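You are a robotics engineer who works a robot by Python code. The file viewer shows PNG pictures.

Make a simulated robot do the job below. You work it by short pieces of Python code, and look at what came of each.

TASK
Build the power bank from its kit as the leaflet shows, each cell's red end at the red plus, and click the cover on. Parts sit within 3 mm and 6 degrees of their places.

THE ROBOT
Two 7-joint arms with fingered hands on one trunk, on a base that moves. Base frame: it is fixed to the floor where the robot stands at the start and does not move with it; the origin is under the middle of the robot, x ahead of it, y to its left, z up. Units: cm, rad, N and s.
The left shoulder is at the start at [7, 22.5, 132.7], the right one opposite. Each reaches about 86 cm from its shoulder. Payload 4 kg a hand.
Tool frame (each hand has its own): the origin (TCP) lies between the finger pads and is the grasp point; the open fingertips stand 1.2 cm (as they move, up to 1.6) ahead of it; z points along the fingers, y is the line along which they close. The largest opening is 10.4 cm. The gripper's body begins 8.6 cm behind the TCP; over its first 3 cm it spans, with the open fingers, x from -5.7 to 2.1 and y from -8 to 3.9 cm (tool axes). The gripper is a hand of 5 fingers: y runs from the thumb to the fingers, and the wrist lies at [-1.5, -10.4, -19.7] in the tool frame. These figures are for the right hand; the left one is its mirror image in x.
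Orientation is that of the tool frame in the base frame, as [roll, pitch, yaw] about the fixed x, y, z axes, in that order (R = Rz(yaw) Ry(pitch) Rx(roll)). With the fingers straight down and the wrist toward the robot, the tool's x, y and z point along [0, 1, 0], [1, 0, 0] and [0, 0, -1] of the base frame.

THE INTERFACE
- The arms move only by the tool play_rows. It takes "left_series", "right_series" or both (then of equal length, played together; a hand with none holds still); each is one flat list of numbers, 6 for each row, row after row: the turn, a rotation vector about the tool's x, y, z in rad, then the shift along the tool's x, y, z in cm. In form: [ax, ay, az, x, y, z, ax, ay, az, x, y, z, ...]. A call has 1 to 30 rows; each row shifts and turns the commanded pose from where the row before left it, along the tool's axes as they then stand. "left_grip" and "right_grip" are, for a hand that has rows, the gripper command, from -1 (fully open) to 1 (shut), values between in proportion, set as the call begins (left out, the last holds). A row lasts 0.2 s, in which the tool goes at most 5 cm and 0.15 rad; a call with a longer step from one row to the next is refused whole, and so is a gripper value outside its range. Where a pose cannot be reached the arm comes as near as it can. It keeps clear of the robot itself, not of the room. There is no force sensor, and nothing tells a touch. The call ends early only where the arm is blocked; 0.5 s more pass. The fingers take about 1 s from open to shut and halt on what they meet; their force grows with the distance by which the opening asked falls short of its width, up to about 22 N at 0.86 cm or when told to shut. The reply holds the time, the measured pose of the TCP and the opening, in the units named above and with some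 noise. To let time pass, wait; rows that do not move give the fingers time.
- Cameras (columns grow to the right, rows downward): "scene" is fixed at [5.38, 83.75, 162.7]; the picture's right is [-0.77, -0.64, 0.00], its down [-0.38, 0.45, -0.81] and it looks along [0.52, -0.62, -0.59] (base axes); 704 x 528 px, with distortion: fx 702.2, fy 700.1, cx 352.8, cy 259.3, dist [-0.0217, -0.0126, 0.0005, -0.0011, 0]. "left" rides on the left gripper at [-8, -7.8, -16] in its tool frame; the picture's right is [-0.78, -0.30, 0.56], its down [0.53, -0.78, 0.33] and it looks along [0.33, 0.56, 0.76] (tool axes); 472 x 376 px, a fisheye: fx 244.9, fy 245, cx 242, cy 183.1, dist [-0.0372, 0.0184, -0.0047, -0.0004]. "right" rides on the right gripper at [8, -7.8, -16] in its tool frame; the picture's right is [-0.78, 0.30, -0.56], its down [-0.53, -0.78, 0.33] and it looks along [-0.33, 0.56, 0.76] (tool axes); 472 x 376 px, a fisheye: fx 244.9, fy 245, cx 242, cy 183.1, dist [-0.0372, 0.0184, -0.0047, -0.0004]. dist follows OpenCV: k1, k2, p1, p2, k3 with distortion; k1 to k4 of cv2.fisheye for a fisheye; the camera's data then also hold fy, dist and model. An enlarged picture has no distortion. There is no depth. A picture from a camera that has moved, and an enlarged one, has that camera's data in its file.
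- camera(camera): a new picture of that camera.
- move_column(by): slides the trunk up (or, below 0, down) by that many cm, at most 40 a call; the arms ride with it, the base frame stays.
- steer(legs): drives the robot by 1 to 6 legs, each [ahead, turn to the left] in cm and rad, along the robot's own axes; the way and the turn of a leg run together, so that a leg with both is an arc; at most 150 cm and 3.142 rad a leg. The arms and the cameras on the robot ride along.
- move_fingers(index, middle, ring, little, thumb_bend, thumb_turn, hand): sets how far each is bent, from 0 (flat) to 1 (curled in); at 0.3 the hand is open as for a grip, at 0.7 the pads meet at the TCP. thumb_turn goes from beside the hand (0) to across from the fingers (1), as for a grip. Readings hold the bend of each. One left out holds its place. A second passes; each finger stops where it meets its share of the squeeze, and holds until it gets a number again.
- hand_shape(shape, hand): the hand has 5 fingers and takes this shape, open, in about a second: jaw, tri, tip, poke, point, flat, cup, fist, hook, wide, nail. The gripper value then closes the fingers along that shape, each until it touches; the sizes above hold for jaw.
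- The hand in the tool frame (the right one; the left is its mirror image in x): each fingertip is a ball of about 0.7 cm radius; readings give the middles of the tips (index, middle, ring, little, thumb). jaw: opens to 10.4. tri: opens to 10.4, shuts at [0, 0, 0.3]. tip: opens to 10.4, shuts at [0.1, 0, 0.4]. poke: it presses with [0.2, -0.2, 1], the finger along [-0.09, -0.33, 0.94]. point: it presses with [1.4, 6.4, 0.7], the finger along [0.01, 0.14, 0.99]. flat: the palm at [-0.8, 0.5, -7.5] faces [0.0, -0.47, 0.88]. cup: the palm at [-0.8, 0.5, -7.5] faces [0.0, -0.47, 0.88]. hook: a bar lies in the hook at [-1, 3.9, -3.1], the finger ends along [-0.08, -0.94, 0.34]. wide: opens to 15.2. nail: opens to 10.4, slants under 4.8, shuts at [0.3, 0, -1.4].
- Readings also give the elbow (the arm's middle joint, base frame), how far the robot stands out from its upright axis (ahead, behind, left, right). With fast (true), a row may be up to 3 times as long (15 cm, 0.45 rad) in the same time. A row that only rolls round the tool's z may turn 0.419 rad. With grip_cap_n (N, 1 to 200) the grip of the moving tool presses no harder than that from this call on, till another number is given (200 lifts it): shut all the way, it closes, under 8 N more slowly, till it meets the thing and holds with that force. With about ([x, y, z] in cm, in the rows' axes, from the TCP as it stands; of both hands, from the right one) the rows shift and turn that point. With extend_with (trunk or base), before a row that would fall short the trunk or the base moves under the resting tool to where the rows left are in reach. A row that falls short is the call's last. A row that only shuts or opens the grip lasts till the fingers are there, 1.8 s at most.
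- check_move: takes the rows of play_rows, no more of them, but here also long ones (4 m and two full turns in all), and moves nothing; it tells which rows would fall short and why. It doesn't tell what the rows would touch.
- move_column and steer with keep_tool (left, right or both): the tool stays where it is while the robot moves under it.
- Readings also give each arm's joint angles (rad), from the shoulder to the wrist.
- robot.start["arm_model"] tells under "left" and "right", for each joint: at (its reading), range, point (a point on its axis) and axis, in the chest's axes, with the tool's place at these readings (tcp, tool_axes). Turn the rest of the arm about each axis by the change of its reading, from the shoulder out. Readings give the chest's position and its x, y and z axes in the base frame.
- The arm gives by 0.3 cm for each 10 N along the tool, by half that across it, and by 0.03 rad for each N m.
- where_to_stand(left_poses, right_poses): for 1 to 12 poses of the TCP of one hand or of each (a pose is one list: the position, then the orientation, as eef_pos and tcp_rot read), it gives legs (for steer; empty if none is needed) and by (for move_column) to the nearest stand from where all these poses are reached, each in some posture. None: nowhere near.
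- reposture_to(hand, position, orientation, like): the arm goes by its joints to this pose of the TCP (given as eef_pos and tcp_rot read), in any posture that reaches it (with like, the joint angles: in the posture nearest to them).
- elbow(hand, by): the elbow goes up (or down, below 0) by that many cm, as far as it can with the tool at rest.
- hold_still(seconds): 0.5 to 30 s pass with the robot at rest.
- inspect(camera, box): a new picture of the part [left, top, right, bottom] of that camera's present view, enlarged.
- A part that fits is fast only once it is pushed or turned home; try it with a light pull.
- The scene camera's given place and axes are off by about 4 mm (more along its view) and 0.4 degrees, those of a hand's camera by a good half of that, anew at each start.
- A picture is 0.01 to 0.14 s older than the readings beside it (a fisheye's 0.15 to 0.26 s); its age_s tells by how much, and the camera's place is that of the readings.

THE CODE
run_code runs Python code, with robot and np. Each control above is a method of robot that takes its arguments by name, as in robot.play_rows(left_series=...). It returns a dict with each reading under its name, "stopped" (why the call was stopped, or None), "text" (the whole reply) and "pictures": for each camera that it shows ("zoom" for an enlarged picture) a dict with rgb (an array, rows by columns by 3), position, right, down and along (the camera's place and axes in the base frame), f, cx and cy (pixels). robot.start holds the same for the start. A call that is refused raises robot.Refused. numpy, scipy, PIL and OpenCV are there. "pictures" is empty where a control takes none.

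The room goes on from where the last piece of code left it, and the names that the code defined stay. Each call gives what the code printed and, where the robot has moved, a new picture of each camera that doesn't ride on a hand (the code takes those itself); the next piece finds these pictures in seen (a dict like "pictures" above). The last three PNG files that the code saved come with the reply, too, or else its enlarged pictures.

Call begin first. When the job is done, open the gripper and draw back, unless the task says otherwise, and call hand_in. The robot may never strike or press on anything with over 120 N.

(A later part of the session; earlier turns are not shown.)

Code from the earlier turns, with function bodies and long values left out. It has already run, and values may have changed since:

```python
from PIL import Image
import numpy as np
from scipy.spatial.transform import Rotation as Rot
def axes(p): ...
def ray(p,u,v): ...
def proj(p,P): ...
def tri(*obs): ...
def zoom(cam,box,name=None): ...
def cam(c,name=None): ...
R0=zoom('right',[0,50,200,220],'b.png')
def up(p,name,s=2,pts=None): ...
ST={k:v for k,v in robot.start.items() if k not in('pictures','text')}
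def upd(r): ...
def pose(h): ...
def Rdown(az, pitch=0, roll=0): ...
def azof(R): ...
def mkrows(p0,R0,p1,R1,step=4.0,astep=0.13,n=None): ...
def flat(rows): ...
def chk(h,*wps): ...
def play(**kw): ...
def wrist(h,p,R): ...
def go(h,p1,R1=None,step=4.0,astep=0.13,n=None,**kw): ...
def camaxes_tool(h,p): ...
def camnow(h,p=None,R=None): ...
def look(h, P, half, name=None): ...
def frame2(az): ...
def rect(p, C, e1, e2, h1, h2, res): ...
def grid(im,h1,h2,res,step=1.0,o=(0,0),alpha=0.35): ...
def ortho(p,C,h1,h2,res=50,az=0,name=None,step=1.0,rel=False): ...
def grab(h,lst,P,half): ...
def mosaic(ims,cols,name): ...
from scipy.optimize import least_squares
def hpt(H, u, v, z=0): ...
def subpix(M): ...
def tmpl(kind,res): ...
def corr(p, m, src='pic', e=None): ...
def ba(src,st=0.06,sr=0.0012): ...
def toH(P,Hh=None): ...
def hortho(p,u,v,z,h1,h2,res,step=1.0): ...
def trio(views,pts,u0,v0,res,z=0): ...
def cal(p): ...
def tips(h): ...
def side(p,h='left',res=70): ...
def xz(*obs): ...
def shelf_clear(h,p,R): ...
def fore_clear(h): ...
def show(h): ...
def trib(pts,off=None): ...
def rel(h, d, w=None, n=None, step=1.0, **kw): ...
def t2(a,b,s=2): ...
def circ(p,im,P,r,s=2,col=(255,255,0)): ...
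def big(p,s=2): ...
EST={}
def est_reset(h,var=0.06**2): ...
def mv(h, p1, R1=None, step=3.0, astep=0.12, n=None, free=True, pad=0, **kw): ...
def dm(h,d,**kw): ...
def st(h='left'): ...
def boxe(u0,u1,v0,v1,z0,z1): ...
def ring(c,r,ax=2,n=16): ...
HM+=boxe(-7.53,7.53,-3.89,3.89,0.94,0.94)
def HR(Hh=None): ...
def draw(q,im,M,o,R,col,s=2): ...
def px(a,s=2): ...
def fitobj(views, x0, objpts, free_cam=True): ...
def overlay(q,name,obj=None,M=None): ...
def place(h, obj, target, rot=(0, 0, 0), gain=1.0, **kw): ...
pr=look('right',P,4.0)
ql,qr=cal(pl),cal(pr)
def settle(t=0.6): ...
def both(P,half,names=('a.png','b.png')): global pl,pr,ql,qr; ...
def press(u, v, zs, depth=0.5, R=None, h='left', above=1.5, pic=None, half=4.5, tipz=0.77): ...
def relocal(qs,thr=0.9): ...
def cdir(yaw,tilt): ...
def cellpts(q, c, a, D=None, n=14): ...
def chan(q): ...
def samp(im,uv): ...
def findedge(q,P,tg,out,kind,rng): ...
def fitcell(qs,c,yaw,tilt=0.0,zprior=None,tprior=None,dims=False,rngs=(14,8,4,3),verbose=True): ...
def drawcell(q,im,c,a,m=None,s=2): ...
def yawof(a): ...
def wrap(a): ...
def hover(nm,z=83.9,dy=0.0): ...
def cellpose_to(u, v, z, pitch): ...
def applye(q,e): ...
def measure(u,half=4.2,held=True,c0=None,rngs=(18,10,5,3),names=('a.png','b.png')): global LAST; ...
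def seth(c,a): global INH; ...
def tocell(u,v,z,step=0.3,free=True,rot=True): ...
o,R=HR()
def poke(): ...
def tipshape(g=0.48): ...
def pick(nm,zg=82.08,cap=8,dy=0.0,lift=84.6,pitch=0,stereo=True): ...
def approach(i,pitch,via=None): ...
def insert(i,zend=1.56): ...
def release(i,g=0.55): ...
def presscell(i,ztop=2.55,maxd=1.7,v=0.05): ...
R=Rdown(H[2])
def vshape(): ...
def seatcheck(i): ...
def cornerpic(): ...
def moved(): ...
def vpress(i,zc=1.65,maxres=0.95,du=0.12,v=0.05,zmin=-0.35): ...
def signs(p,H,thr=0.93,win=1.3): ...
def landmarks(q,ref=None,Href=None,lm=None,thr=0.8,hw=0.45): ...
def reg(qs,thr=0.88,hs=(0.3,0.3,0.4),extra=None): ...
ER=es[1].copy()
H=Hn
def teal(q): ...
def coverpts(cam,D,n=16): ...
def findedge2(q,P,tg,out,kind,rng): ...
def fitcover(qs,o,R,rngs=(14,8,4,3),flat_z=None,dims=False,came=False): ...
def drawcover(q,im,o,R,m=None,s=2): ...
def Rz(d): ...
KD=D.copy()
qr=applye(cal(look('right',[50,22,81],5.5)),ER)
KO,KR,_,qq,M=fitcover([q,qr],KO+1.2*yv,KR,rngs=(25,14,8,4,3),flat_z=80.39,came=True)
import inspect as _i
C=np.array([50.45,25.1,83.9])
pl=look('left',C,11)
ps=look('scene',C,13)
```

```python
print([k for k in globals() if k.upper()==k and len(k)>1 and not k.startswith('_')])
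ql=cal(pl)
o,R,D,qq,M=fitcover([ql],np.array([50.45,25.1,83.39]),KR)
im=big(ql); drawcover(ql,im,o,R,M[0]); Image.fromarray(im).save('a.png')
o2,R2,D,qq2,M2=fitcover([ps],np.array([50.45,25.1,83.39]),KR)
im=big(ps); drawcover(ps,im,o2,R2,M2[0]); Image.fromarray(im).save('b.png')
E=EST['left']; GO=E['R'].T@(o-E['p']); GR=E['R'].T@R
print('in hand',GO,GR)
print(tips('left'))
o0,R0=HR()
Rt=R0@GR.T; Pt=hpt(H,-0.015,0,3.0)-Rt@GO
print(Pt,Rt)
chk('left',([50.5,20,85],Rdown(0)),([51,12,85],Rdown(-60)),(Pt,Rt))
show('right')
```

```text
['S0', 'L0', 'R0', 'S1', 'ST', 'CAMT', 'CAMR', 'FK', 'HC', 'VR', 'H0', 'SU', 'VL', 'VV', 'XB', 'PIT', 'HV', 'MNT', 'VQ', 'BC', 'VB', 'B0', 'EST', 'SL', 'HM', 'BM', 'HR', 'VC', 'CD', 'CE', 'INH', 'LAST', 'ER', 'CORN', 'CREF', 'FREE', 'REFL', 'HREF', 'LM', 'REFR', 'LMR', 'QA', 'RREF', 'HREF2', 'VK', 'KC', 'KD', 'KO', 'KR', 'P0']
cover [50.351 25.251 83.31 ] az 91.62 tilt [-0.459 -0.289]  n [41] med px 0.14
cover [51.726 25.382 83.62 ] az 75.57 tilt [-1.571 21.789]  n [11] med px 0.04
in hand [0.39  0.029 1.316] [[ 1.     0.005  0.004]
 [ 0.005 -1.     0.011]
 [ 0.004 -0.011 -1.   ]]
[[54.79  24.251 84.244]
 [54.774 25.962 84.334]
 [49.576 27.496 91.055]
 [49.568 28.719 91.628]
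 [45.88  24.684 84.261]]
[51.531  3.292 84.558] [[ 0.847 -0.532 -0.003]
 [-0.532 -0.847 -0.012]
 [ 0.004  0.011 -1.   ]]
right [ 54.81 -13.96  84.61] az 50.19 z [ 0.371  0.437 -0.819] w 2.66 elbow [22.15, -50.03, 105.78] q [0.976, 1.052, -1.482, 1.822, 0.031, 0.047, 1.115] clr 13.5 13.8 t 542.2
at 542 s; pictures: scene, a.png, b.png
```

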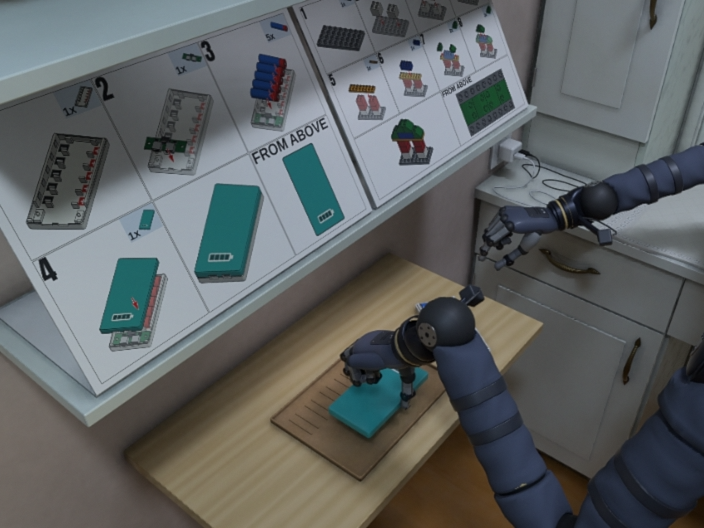

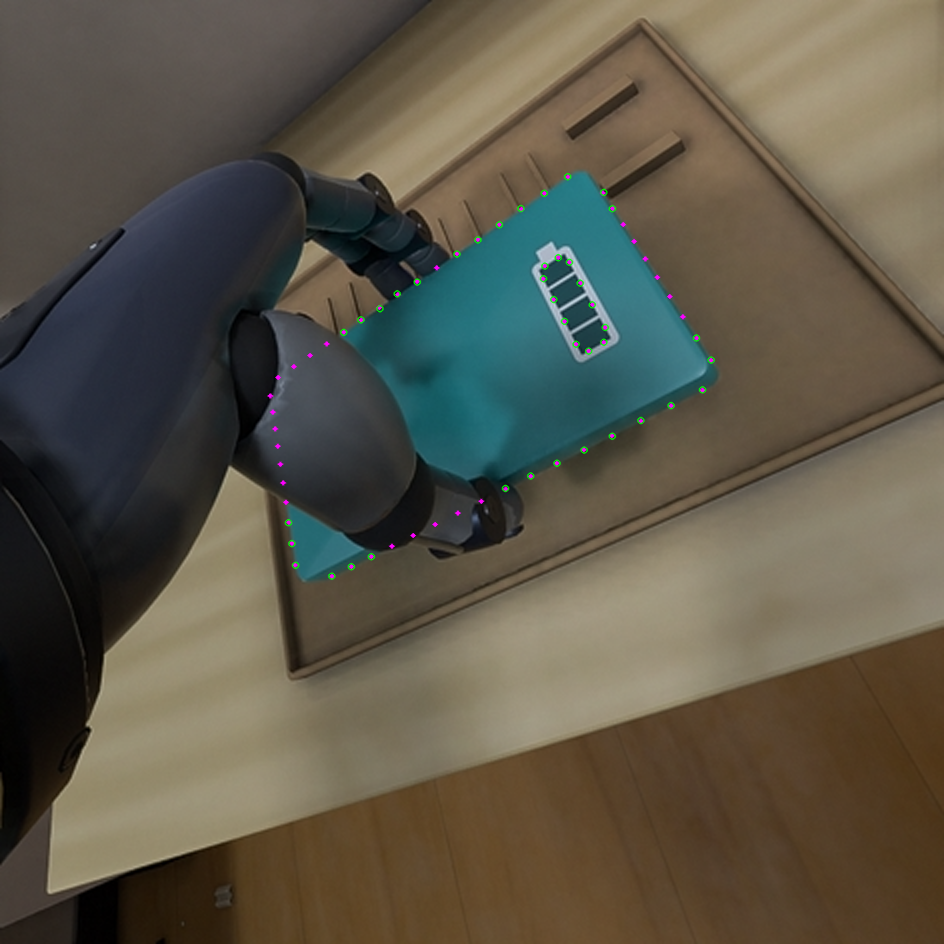

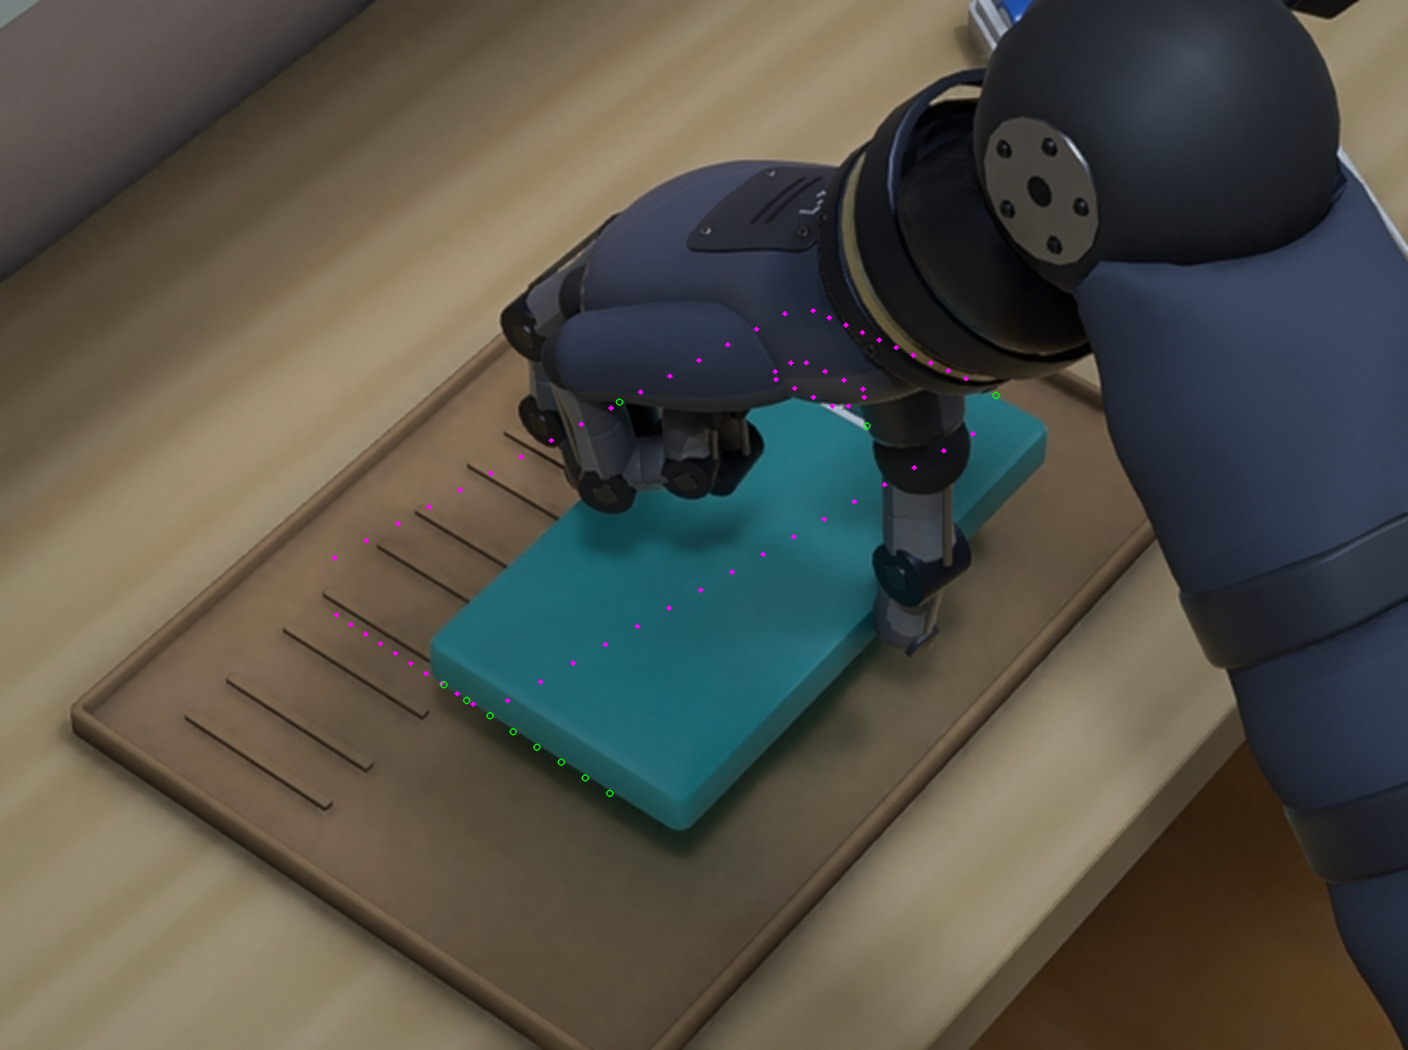

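```python
print(chk('left',([50.5,20,84.8],Rdown(0)),([51,12,84.8],Rdown(-60)),(Pt,Rt)))
```

```text
every row is in reach
left fingertips at the last pose, as now bent (base frame): [[48.5, -0.1, 84.1], [49.9, -1.0, 84.1], [54.0, 2.3, 90.9], [54.9, 1.7, 91.4], [53.8, 6.9, 84.1]]
at 542 s; pictures: scene
```

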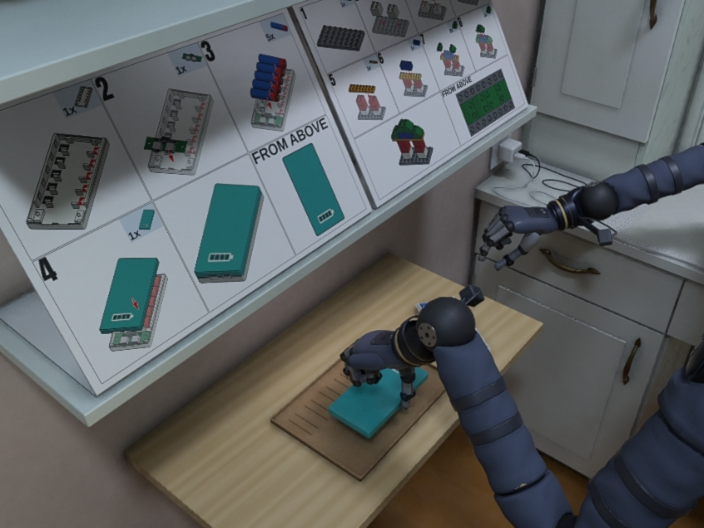

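```python
wps=[([50.5,19,84.7],Rdown(-20,-1)),([50.5,14,84.7],Rdown(-55,-1)),([50.5,11,84.7],Rdown(-80,-1)),([50.5,9,84.7],Rdown(-100,-1))]
for p_,R_ in wps:
    r=mv('left',p_,R_,step=2.0,astep=0.1); show('left')
    if r.get('stopped') or fore_clear('left')<1.0: print(r.get('stopped')); break
settle()
E=EST['left']; o=E['p']+E['R']@GO; R=E['R']@GR
pl=look('left',o,12); ql=cal(pl)
o,R,D,qq,M=fitcover([ql],o,R)
im=big(ql); drawcover(ql,im,o,R,M[0]); Image.fromarray(im).save('a.png')
print('in hand',E['R'].T@(o-E['p']),np.degrees(Rot.from_matrix(GR.T@E['R'].T@R).as_rotvec()))
```

```text
left [50.58 18.95 84.75] az -20.11 z [ 0.019  0.001 -1.   ] w 7.42 elbow [17.56, 32.37, 86.01] q [0.272, 0.316, -0.164, 2.086, 0.429, -1.602, 0.021] clr 8.5 11.2 t 543.4
left [50.46 13.97 84.79] az -54.70 z [ 0.01  -0.018 -1.   ] w 7.42 elbow [20.78, 33.86, 88.08] q [0.403, 0.365, -0.251, 1.915, 0.848, -1.581, -0.426] clr 4.7 7.5 t 545.2
left [50.53 10.76 84.71] az -80.26 z [ 0.003 -0.014 -1.   ] w 7.42 elbow [25.01, 32.55, 89.94] q [0.546, 0.335, -0.347, 1.728, 1.07, -1.67, -0.784] clr 1.9 4.3 t 546.5
left [50.48  9.24 84.5 ] az -99.79 z [-0.006 -0.02  -1.   ] w 7.42 elbow [27.96, 31.88, 91.72] q [0.668, 0.312, -0.454, 1.56, 1.216, -1.756, -1.051] clr 1.9 3.3 t 547.6
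cover [50.826  9.039 83.274] az -10.11 tilt [-0.667 -1.832]  n [37] med px 0.24
in hand [0.354 0.019 1.306] [-1.303  0.286 -0.014]
at 548 s; pictures: scene, a.png
```

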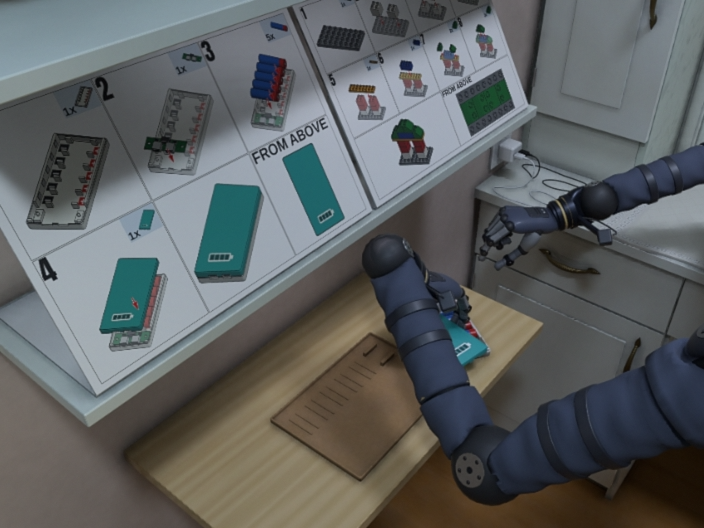

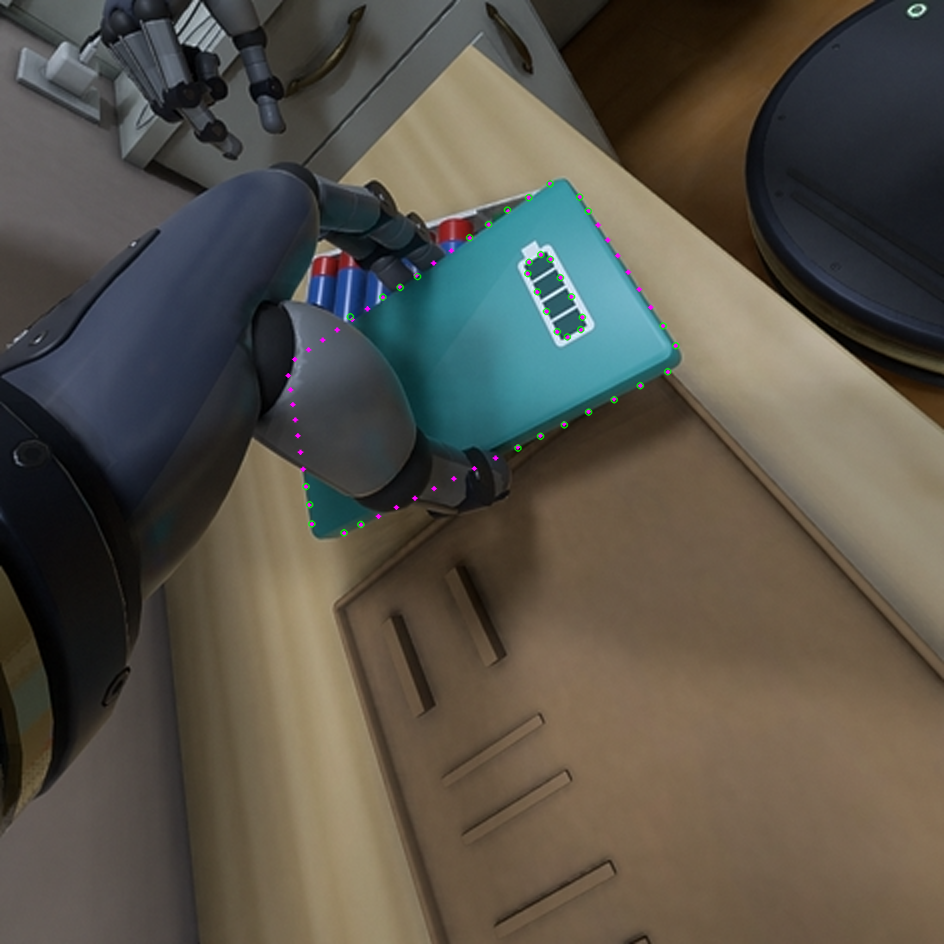

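```python
E=EST['left']; GO=E['R'].T@(o-E['p']); GR=E['R'].T@R
o0,R0=HR()
Rt=R0@GR.T; Pt=hpt(H,-0.015,0,2.6)-Rt@GO
r=mv('left',Pt+[0,0,0.3],Rt,step=1.5,astep=0.08); show('left')
r=mv('left',Pt,Rt,step=0.5,pad=1); show('left')
both(hpt(H,0,0,1.5),9.5,None)
qr=applye(qr,ER)
o,R,D,qq,M=fitcover([ql,qr],hpt(H,-0.015,0,2.6),R0,came=True)
print('cover in H',toH(o),np.degrees(Rot.from_matrix(R0.T@R).as_rotvec()))
for q,m,n in zip(qq,M,('a.png','b.png')):
    overlay(q,n); im=np.array(Image.open(n)); drawcover(q,im,o,R,m); Image.fromarray(im).save(n)
```

```text
left [51.48  3.23 84.46] az -121.96 z [ 0.015  0.005 -1.   ] w 7.42 elbow [33.21, 28.41, 96.45] q [0.899, 0.222, -0.749, 1.297, 1.367, -1.751, -1.321] clr 1.6 2.5 t 549.8
left [51.38  3.06 84.14] az -122.48 z [ 0.017  0.001 -1.   ] w 7.42 elbow [33.21, 28.41, 96.45] q [0.895, 0.22, -0.75, 1.29, 1.365, -1.747, -1.337] clr 1.9 2.8 t 550.4
cover [51.826  2.915 82.845] az -32.59 tilt [0.235 1.128]  n [37, 57] med px 0.16
cover in H [ 0.042 -0.118  2.601] [ 1.128 -0.237 -0.176]
at 551 s; pictures: scene, a.png, b.png
```

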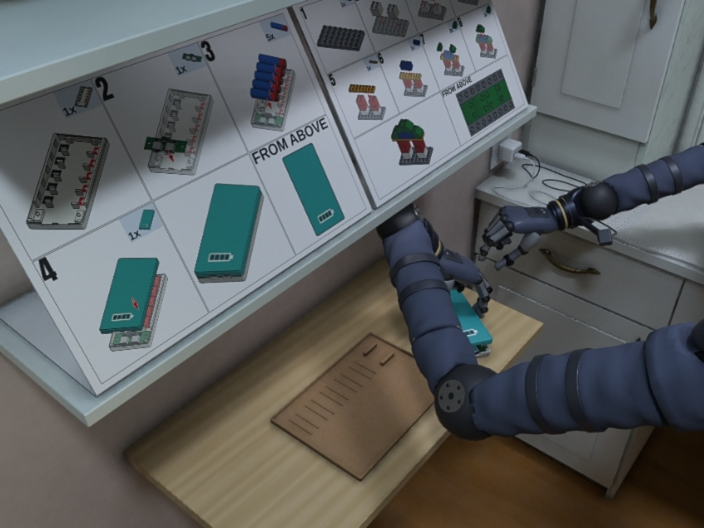

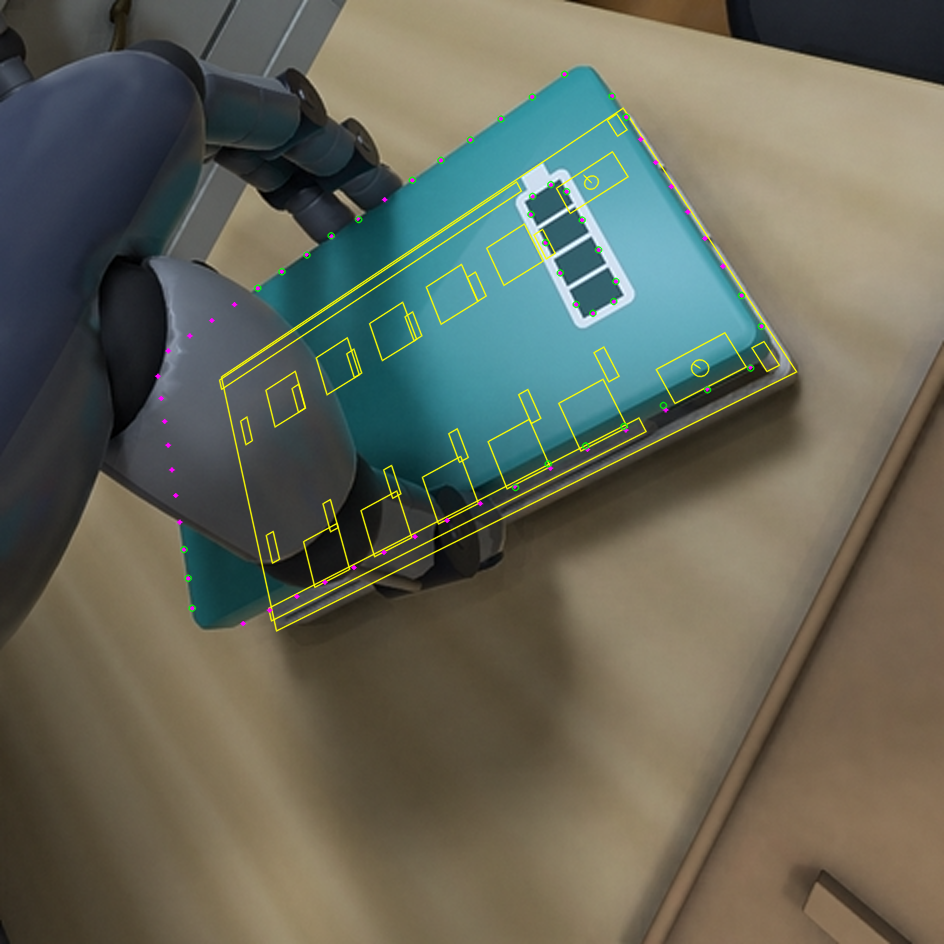

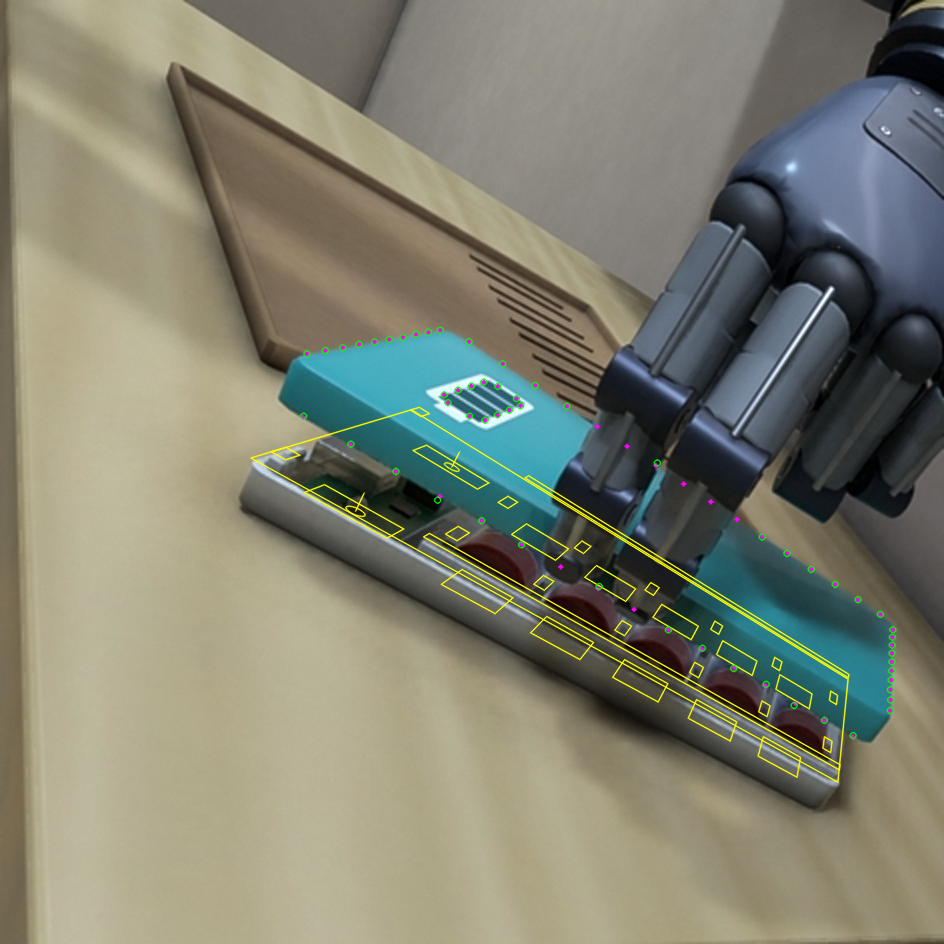

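```python
def cov6(o,R):
    o0,R0=HR(); return np.concatenate([toH(o),Rot.from_matrix(R0.T@R).as_rotvec()])
def mcover(guess,names=('a.png','b.png'),ov=True):
    global o,R,qq,M,qr
    both(hpt(H,0,0,1.5),9.5,None); qr=applye(qr,ER); o0,R0=HR()
    o,R,D,qq,M=fitcover([ql,qr],hpt(H,*guess),R0,came=True)
    c=cov6(o,R); print('cover in H',c[:3],np.degrees(c[3:]))
    for q,m,n in zip(qq,M,names):
        im=big(q)
        if ov: draw(q,im,HM[:1] if isinstance(HM,list) else HM,o0,R0,(255,255,0))
        drawcover(q,im,o,R,m); Image.fromarray(im).save(n)
    return c
c=cov6(o,R)
place('left',c,(-0.015,0,1.7),step=0.4,astep=0.02,pad=1); show('left')
c=mcover((0,0,1.7))
print(type(HM),len(HM),HM[0])
```

```text
left [51.54  3.4  83.26] az -122.26 z [-0.001 -0.013 -1.   ] w 7.42 elbow [33.62, 28.16, 96.41] q [0.887, 0.22, -0.745, 1.264, 1.374, -1.74, -1.36] clr 3.1 3.8 t 552.1
cover [51.862  3.13  81.965] az -32.47 tilt [-0.128  0.139]  n [37, 57] med px 0.13
cover in H [-0.044  0.084  1.722] [ 0.139  0.128 -0.058]
<class 'list'> 150 [(-6.67, -2.35, 0.48), (-4.9, -2.35, 0.48)]
at 553 s; pictures: scene, a.png, b.png
```

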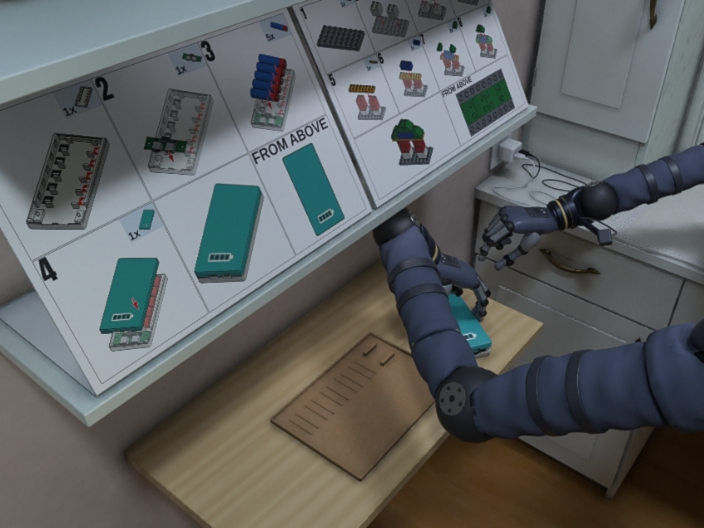

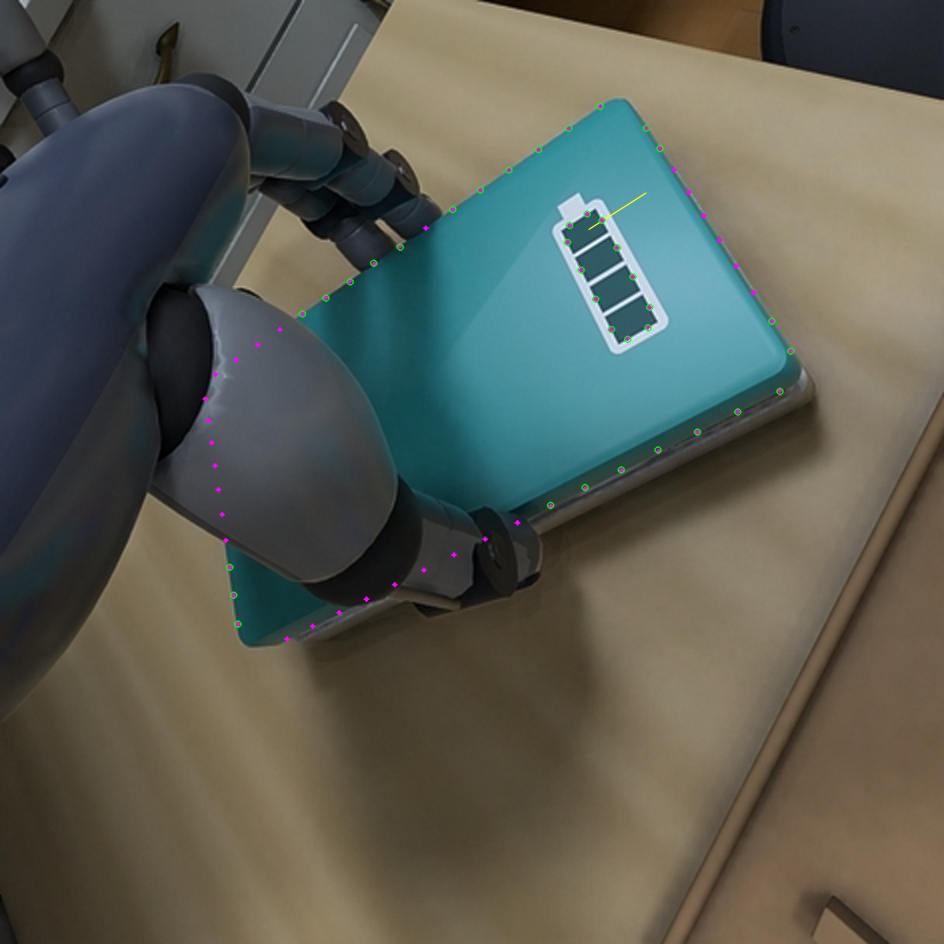

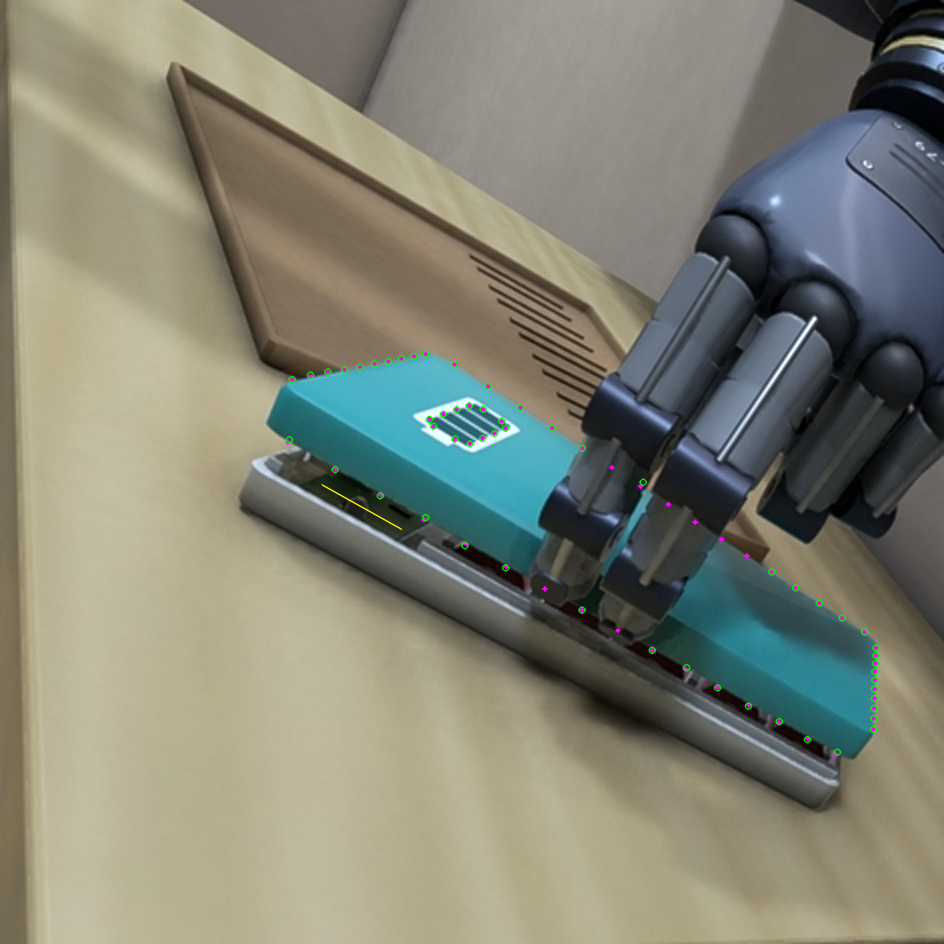

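```python
def rrect(a0,a1,b,z,r=0.3):
    P=[]
    for cx,cy,t0 in((a1-r,b-r,0),(a0+r,b-r,90),(a0+r,-b+r,180),(a1-r,-b+r,270)):
        for t in np.radians(np.linspace(t0,t0+90,5)): P.append((cx+r*np.cos(t),cy+r*np.sin(t),z))
    return [(P[i],P[(i+1)%len(P)]) for i in range(len(P))]
def corners(draw_=True):
    ims=[];o0,R0=HR()
    for h,uv,k in(('left',(-7.0,3.5),0),('left',(7.0,3.5),0),('right',(-7.0,-3.5),1),('right',(7.0,-3.5),1)):
        p=look(h,hpt(H,*uv,1.2),1.9); q=cal(p)
        # reuse the camera pose of the joint fit
        ref=(pl,pr)[k]; A=np.array([ref['right'],ref['down'],ref['along']]); B=np.array([qq[k]['right'],qq[k]['down'],qq[k]['along']])
        if h=='right': q=applye(q,ER)
        im=big(q)
        if draw_:
            draw(q,im,rrect(-7.58,7.55,3.89,0.94)+rrect(-7.58,7.55,3.89,-0.24),o0,R0,(255,255,0))
            draw(q,im,rrect(-KD[0],KD[0],KD[1],0),o,R,(255,0,255))
        ims.append(im)
    return ims
ims=corners()
print([i.shape for i in ims])
Image.fromarray(np.vstack([np.hstack(ims[:2]),np.hstack(ims[2:])])).resize((1500,1500)).save('a.png')
```

```text
[(944, 944, 3), (944, 944, 3), (944, 944, 3), (944, 944, 3)]
at 553 s; pictures: a.png
```

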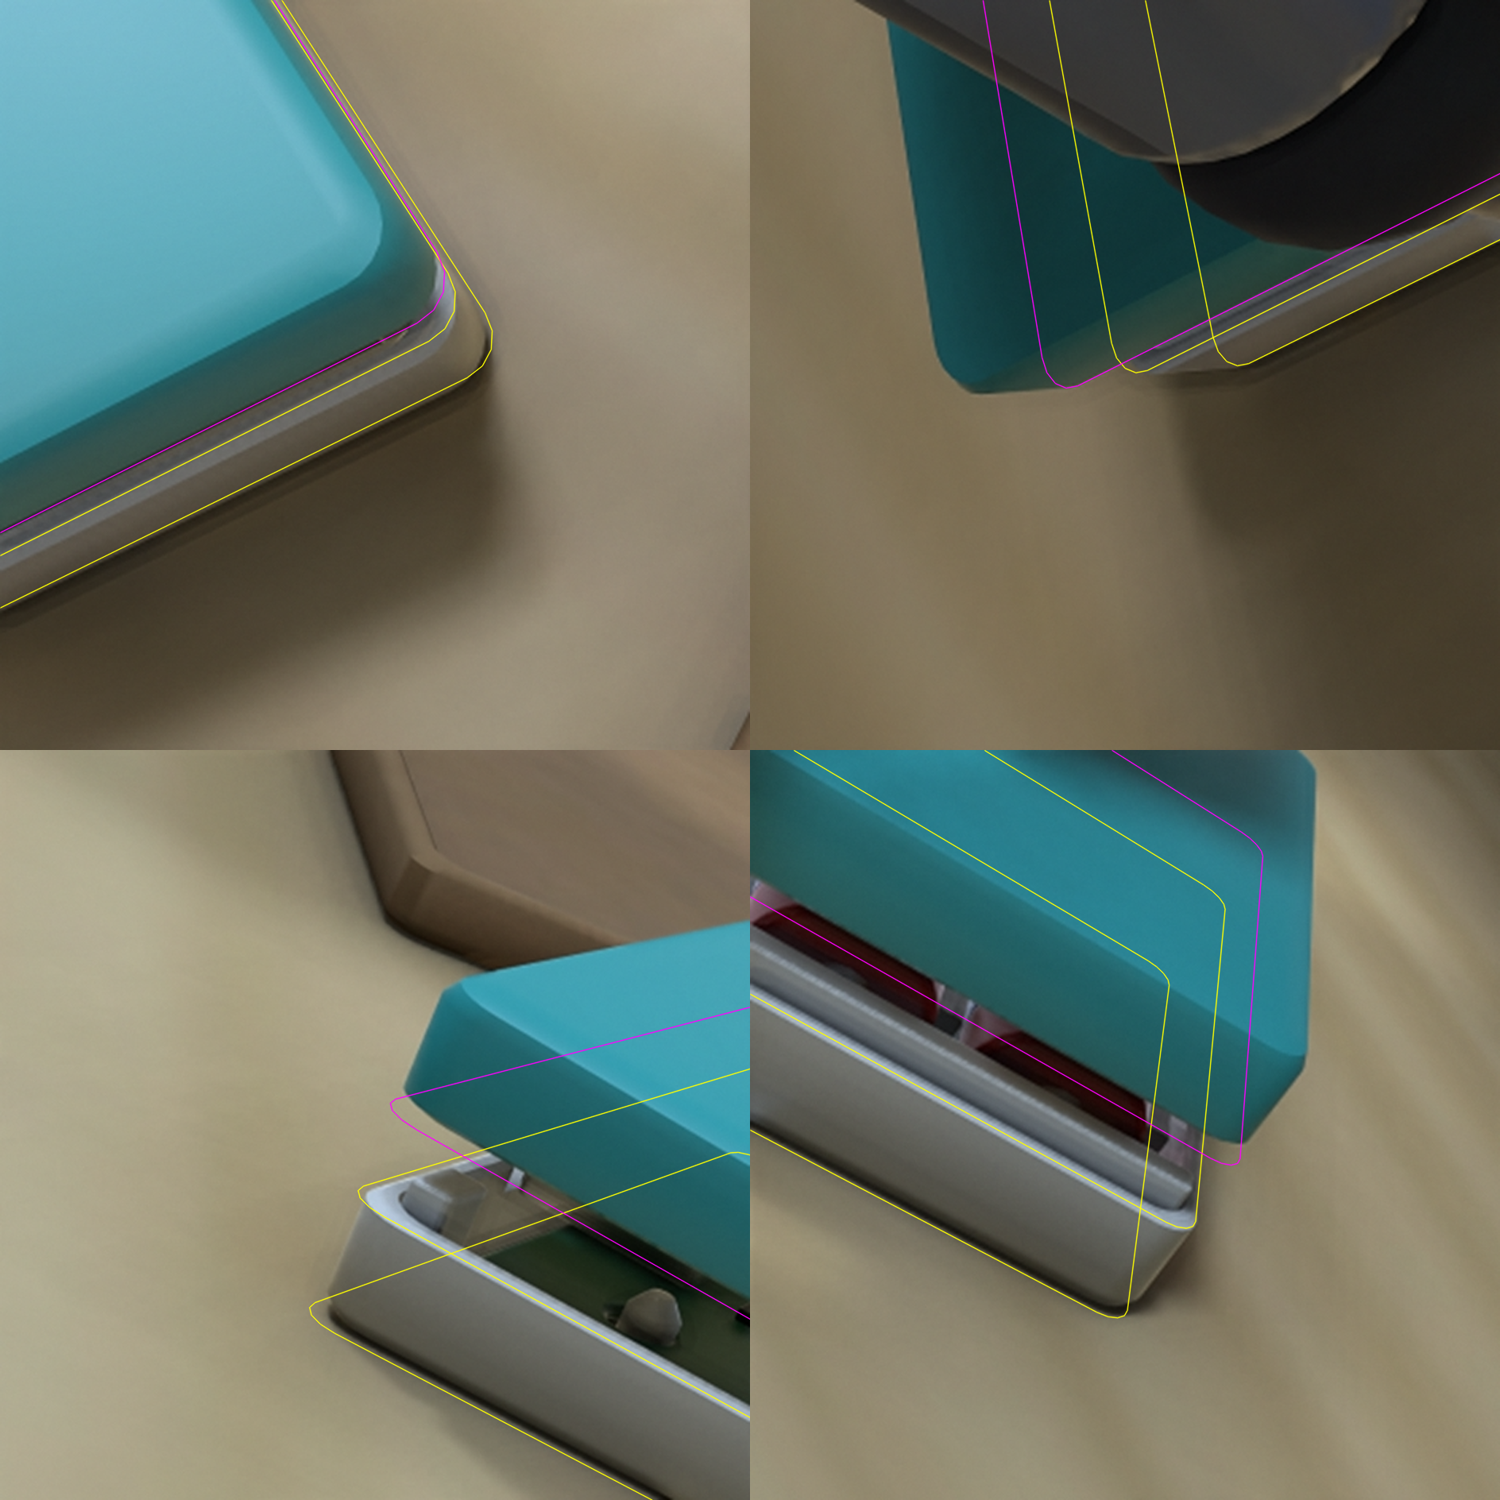

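```python
def fitcover2(views,o,R,hp=None,rngs=(14,8,4),sr=(0.015,0.0003),sl=(0.1,0.0015)):
    # views: list of (q,k) k=0 left,1 right ; hp: list of (view index, point(u,v,z), tangent, pixel) housing edge points
    x=np.concatenate([o,np.zeros(15)]); qs=[q for q,k in views]
    def unpack(x): return x[:3],R@Rot.from_rotvec(x[3:6]).as_matrix(),[appw(q,x[6+6*k:12+6*k]) for q,k in views]
    for q in qs: teal(q)
    for rng in rngs:
        oo,Rr,qq=unpack(x); M=[]; cams=[Rr.T@(q['position']-oo) for q in qq]
        for q,cm in zip(qq,cams):
            M.append([(j,)+m for j,m in((j,findedge2(q,oo+Rr@p[0],Rr@p[1],Rr@p[2],p[3],rng)) for j,p in enumerate(coverpts(cm,KD))) if m is not None])
        def f(x):
            oo,Rr,qq=unpack(x); r=[]
            for q,m,cm in zip(qq,M,cams):
                if not m: continue
                pts=coverpts(cm,KD); uv=proj(q,np.array([oo+Rr@pts[j][0] for j,_,_ in m]))
                r+=[(uv[k]-m[k][1])@m[k][2]/0.5 for k in range(len(m))]
            for q,k,P,tg,uv in (hp or []):
                q=appw(q,x[6+6*k:12+6*k]); u=proj(q,np.array([hpt(H,*P),hpt(H,*(np.array(P)+0.05*np.array(tg)))])); t=u[1]-u[0]; s=np.linalg.norm(t)/0.05; t/=np.linalg.norm(t)
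                r.append(((uv-u[0])@[-t[1],t[0]])/s/0.02)
            r+=list(x[6:9]/sl[0])+list(x[9:12]/sl[1])+list(x[12:15]/sr[0])+list(x[15:18]/sr[1])
            return np.array(r)
        s=least_squares(f,x,loss='soft_l1',f_scale=1.5,x_scale='jac',max_nfev=20); x=s.x
    oo,Rr,qq=unpack(x); c=cov6(oo,Rr)
    print('cover in H',c[:3],np.degrees(c[3:]),'camL',x[6:12],'camR',x[12:18],'n',[len(m) for m in M],'med px %.2f'%(np.median(abs(s.fun))*0.5))
    return oo,Rr,x[6:12],x[12:18]
def appw(q,e):
    q=dict(q); Rw=Rot.from_rotvec(e[3:]).as_matrix(); q['position']=np.array(q['position'])+e[:3]
    for k in('right','down','along'): q[k]=Rw@np.array(q[k])
    return q
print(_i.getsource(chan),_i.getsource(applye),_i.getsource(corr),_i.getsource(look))
z1=cal(look('left',hpt(H,-6.0,3.5,1.0),2.2)); z2=cal(look('left',hpt(H,6.0,3.5,1.0),2.2))
def enh(q,s=2):
    im=big(q,s).astype(float); return np.clip(255*(im/np.percentile(im,70)*0.62)**1.0,0,255).astype(np.uint8)
Image.fromarray(enh(z1)).save('a.png'); Image.fromarray(enh(z2)).save('b.png')
```

```text
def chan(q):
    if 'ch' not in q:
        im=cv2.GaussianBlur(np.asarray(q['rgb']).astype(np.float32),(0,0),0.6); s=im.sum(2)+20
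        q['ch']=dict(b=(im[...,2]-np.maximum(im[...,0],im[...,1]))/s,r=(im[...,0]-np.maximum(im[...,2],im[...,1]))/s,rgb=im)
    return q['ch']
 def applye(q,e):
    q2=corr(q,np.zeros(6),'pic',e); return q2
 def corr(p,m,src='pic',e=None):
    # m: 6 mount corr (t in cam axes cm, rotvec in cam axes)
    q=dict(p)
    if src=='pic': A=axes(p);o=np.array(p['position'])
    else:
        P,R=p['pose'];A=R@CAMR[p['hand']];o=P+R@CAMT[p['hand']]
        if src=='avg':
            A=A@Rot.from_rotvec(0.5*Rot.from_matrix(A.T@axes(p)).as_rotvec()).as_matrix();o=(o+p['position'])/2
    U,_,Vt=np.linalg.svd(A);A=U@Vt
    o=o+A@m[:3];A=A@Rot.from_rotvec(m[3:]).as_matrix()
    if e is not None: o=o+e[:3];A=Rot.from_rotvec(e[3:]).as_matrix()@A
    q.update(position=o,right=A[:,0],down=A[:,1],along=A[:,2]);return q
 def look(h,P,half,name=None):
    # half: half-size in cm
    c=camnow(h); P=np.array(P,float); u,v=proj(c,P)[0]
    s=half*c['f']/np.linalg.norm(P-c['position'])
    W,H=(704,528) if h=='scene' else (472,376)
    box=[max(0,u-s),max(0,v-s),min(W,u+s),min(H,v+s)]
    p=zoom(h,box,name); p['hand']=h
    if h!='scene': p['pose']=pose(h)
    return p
at 553 s; pictures: a.png, b.png
```

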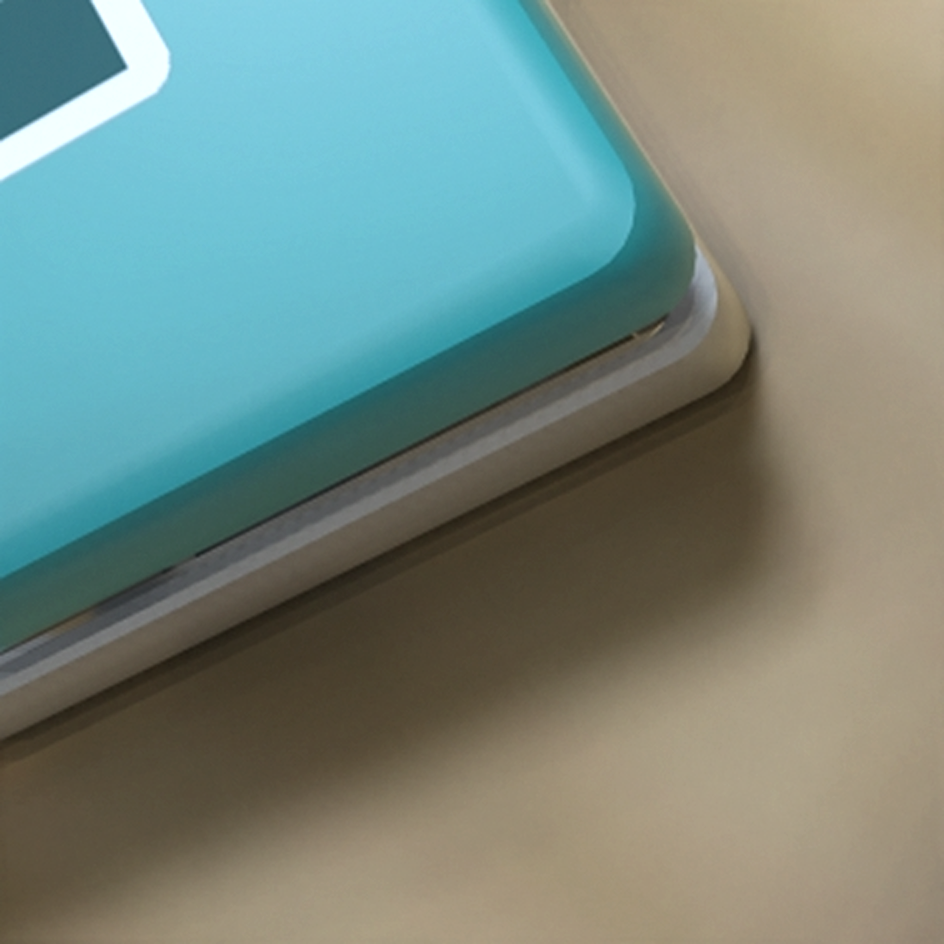

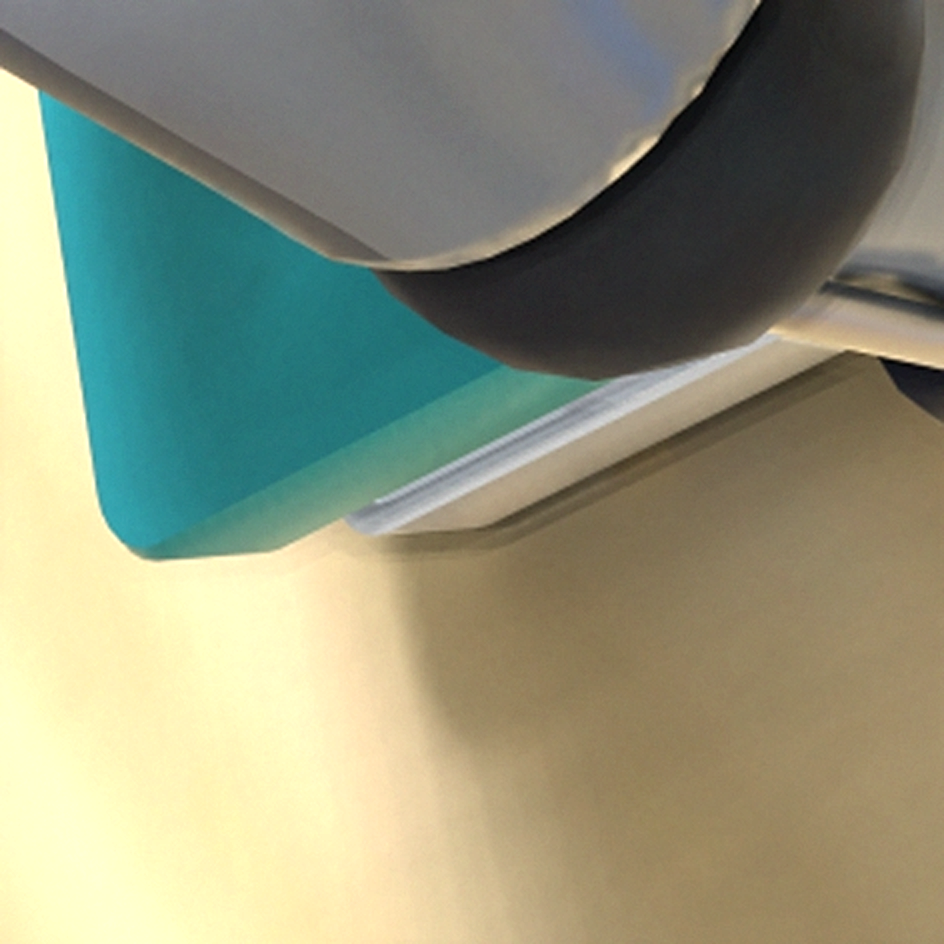

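```python
def samepose(q,ref):
    q=dict(q)
    for k in('position','right','down','along'): q[k]=np.array(ref[k])
    return q
print(axes(z1).T@axes(ql)); print(z1['position']-ql['position'],z2['position']-ql['position'])
z1=samepose(z1,ql); z2=samepose(z2,ql)
z3=samepose(look('right',hpt(H,-6.0,-3.5,1.0),2.2),qr); z4=samepose(look('right',hpt(H,6.0,-3.5,1.0),2.2),qr)
o0,R0=HR()
for z,n in((z3,'a.png'),(z4,'b.png')):
    Image.fromarray(big(z)).save(n)
    print(proj(z,np.array([hpt(H,u,-3.89,zz) for u in ((-7,-5) if z is z3 else (5,7)) for zz in (0.94,-0.15)]))*2+0.5)
```

```text
[[ 1. -0. -0.]
 [-0.  1. -0.]
 [-0. -0.  1.]]
[0. 0. 0.] [0. 0. 0.]
[[376.959 495.49 ]
 [323.016 621.406]
 [695.181 670.037]
 [638.511 787.727]]
[[384.105 497.348]
 [304.437 608.574]
 [634.052 634.445]
 [553.965 740.119]]
at 553 s; pictures: a.png, b.png
```

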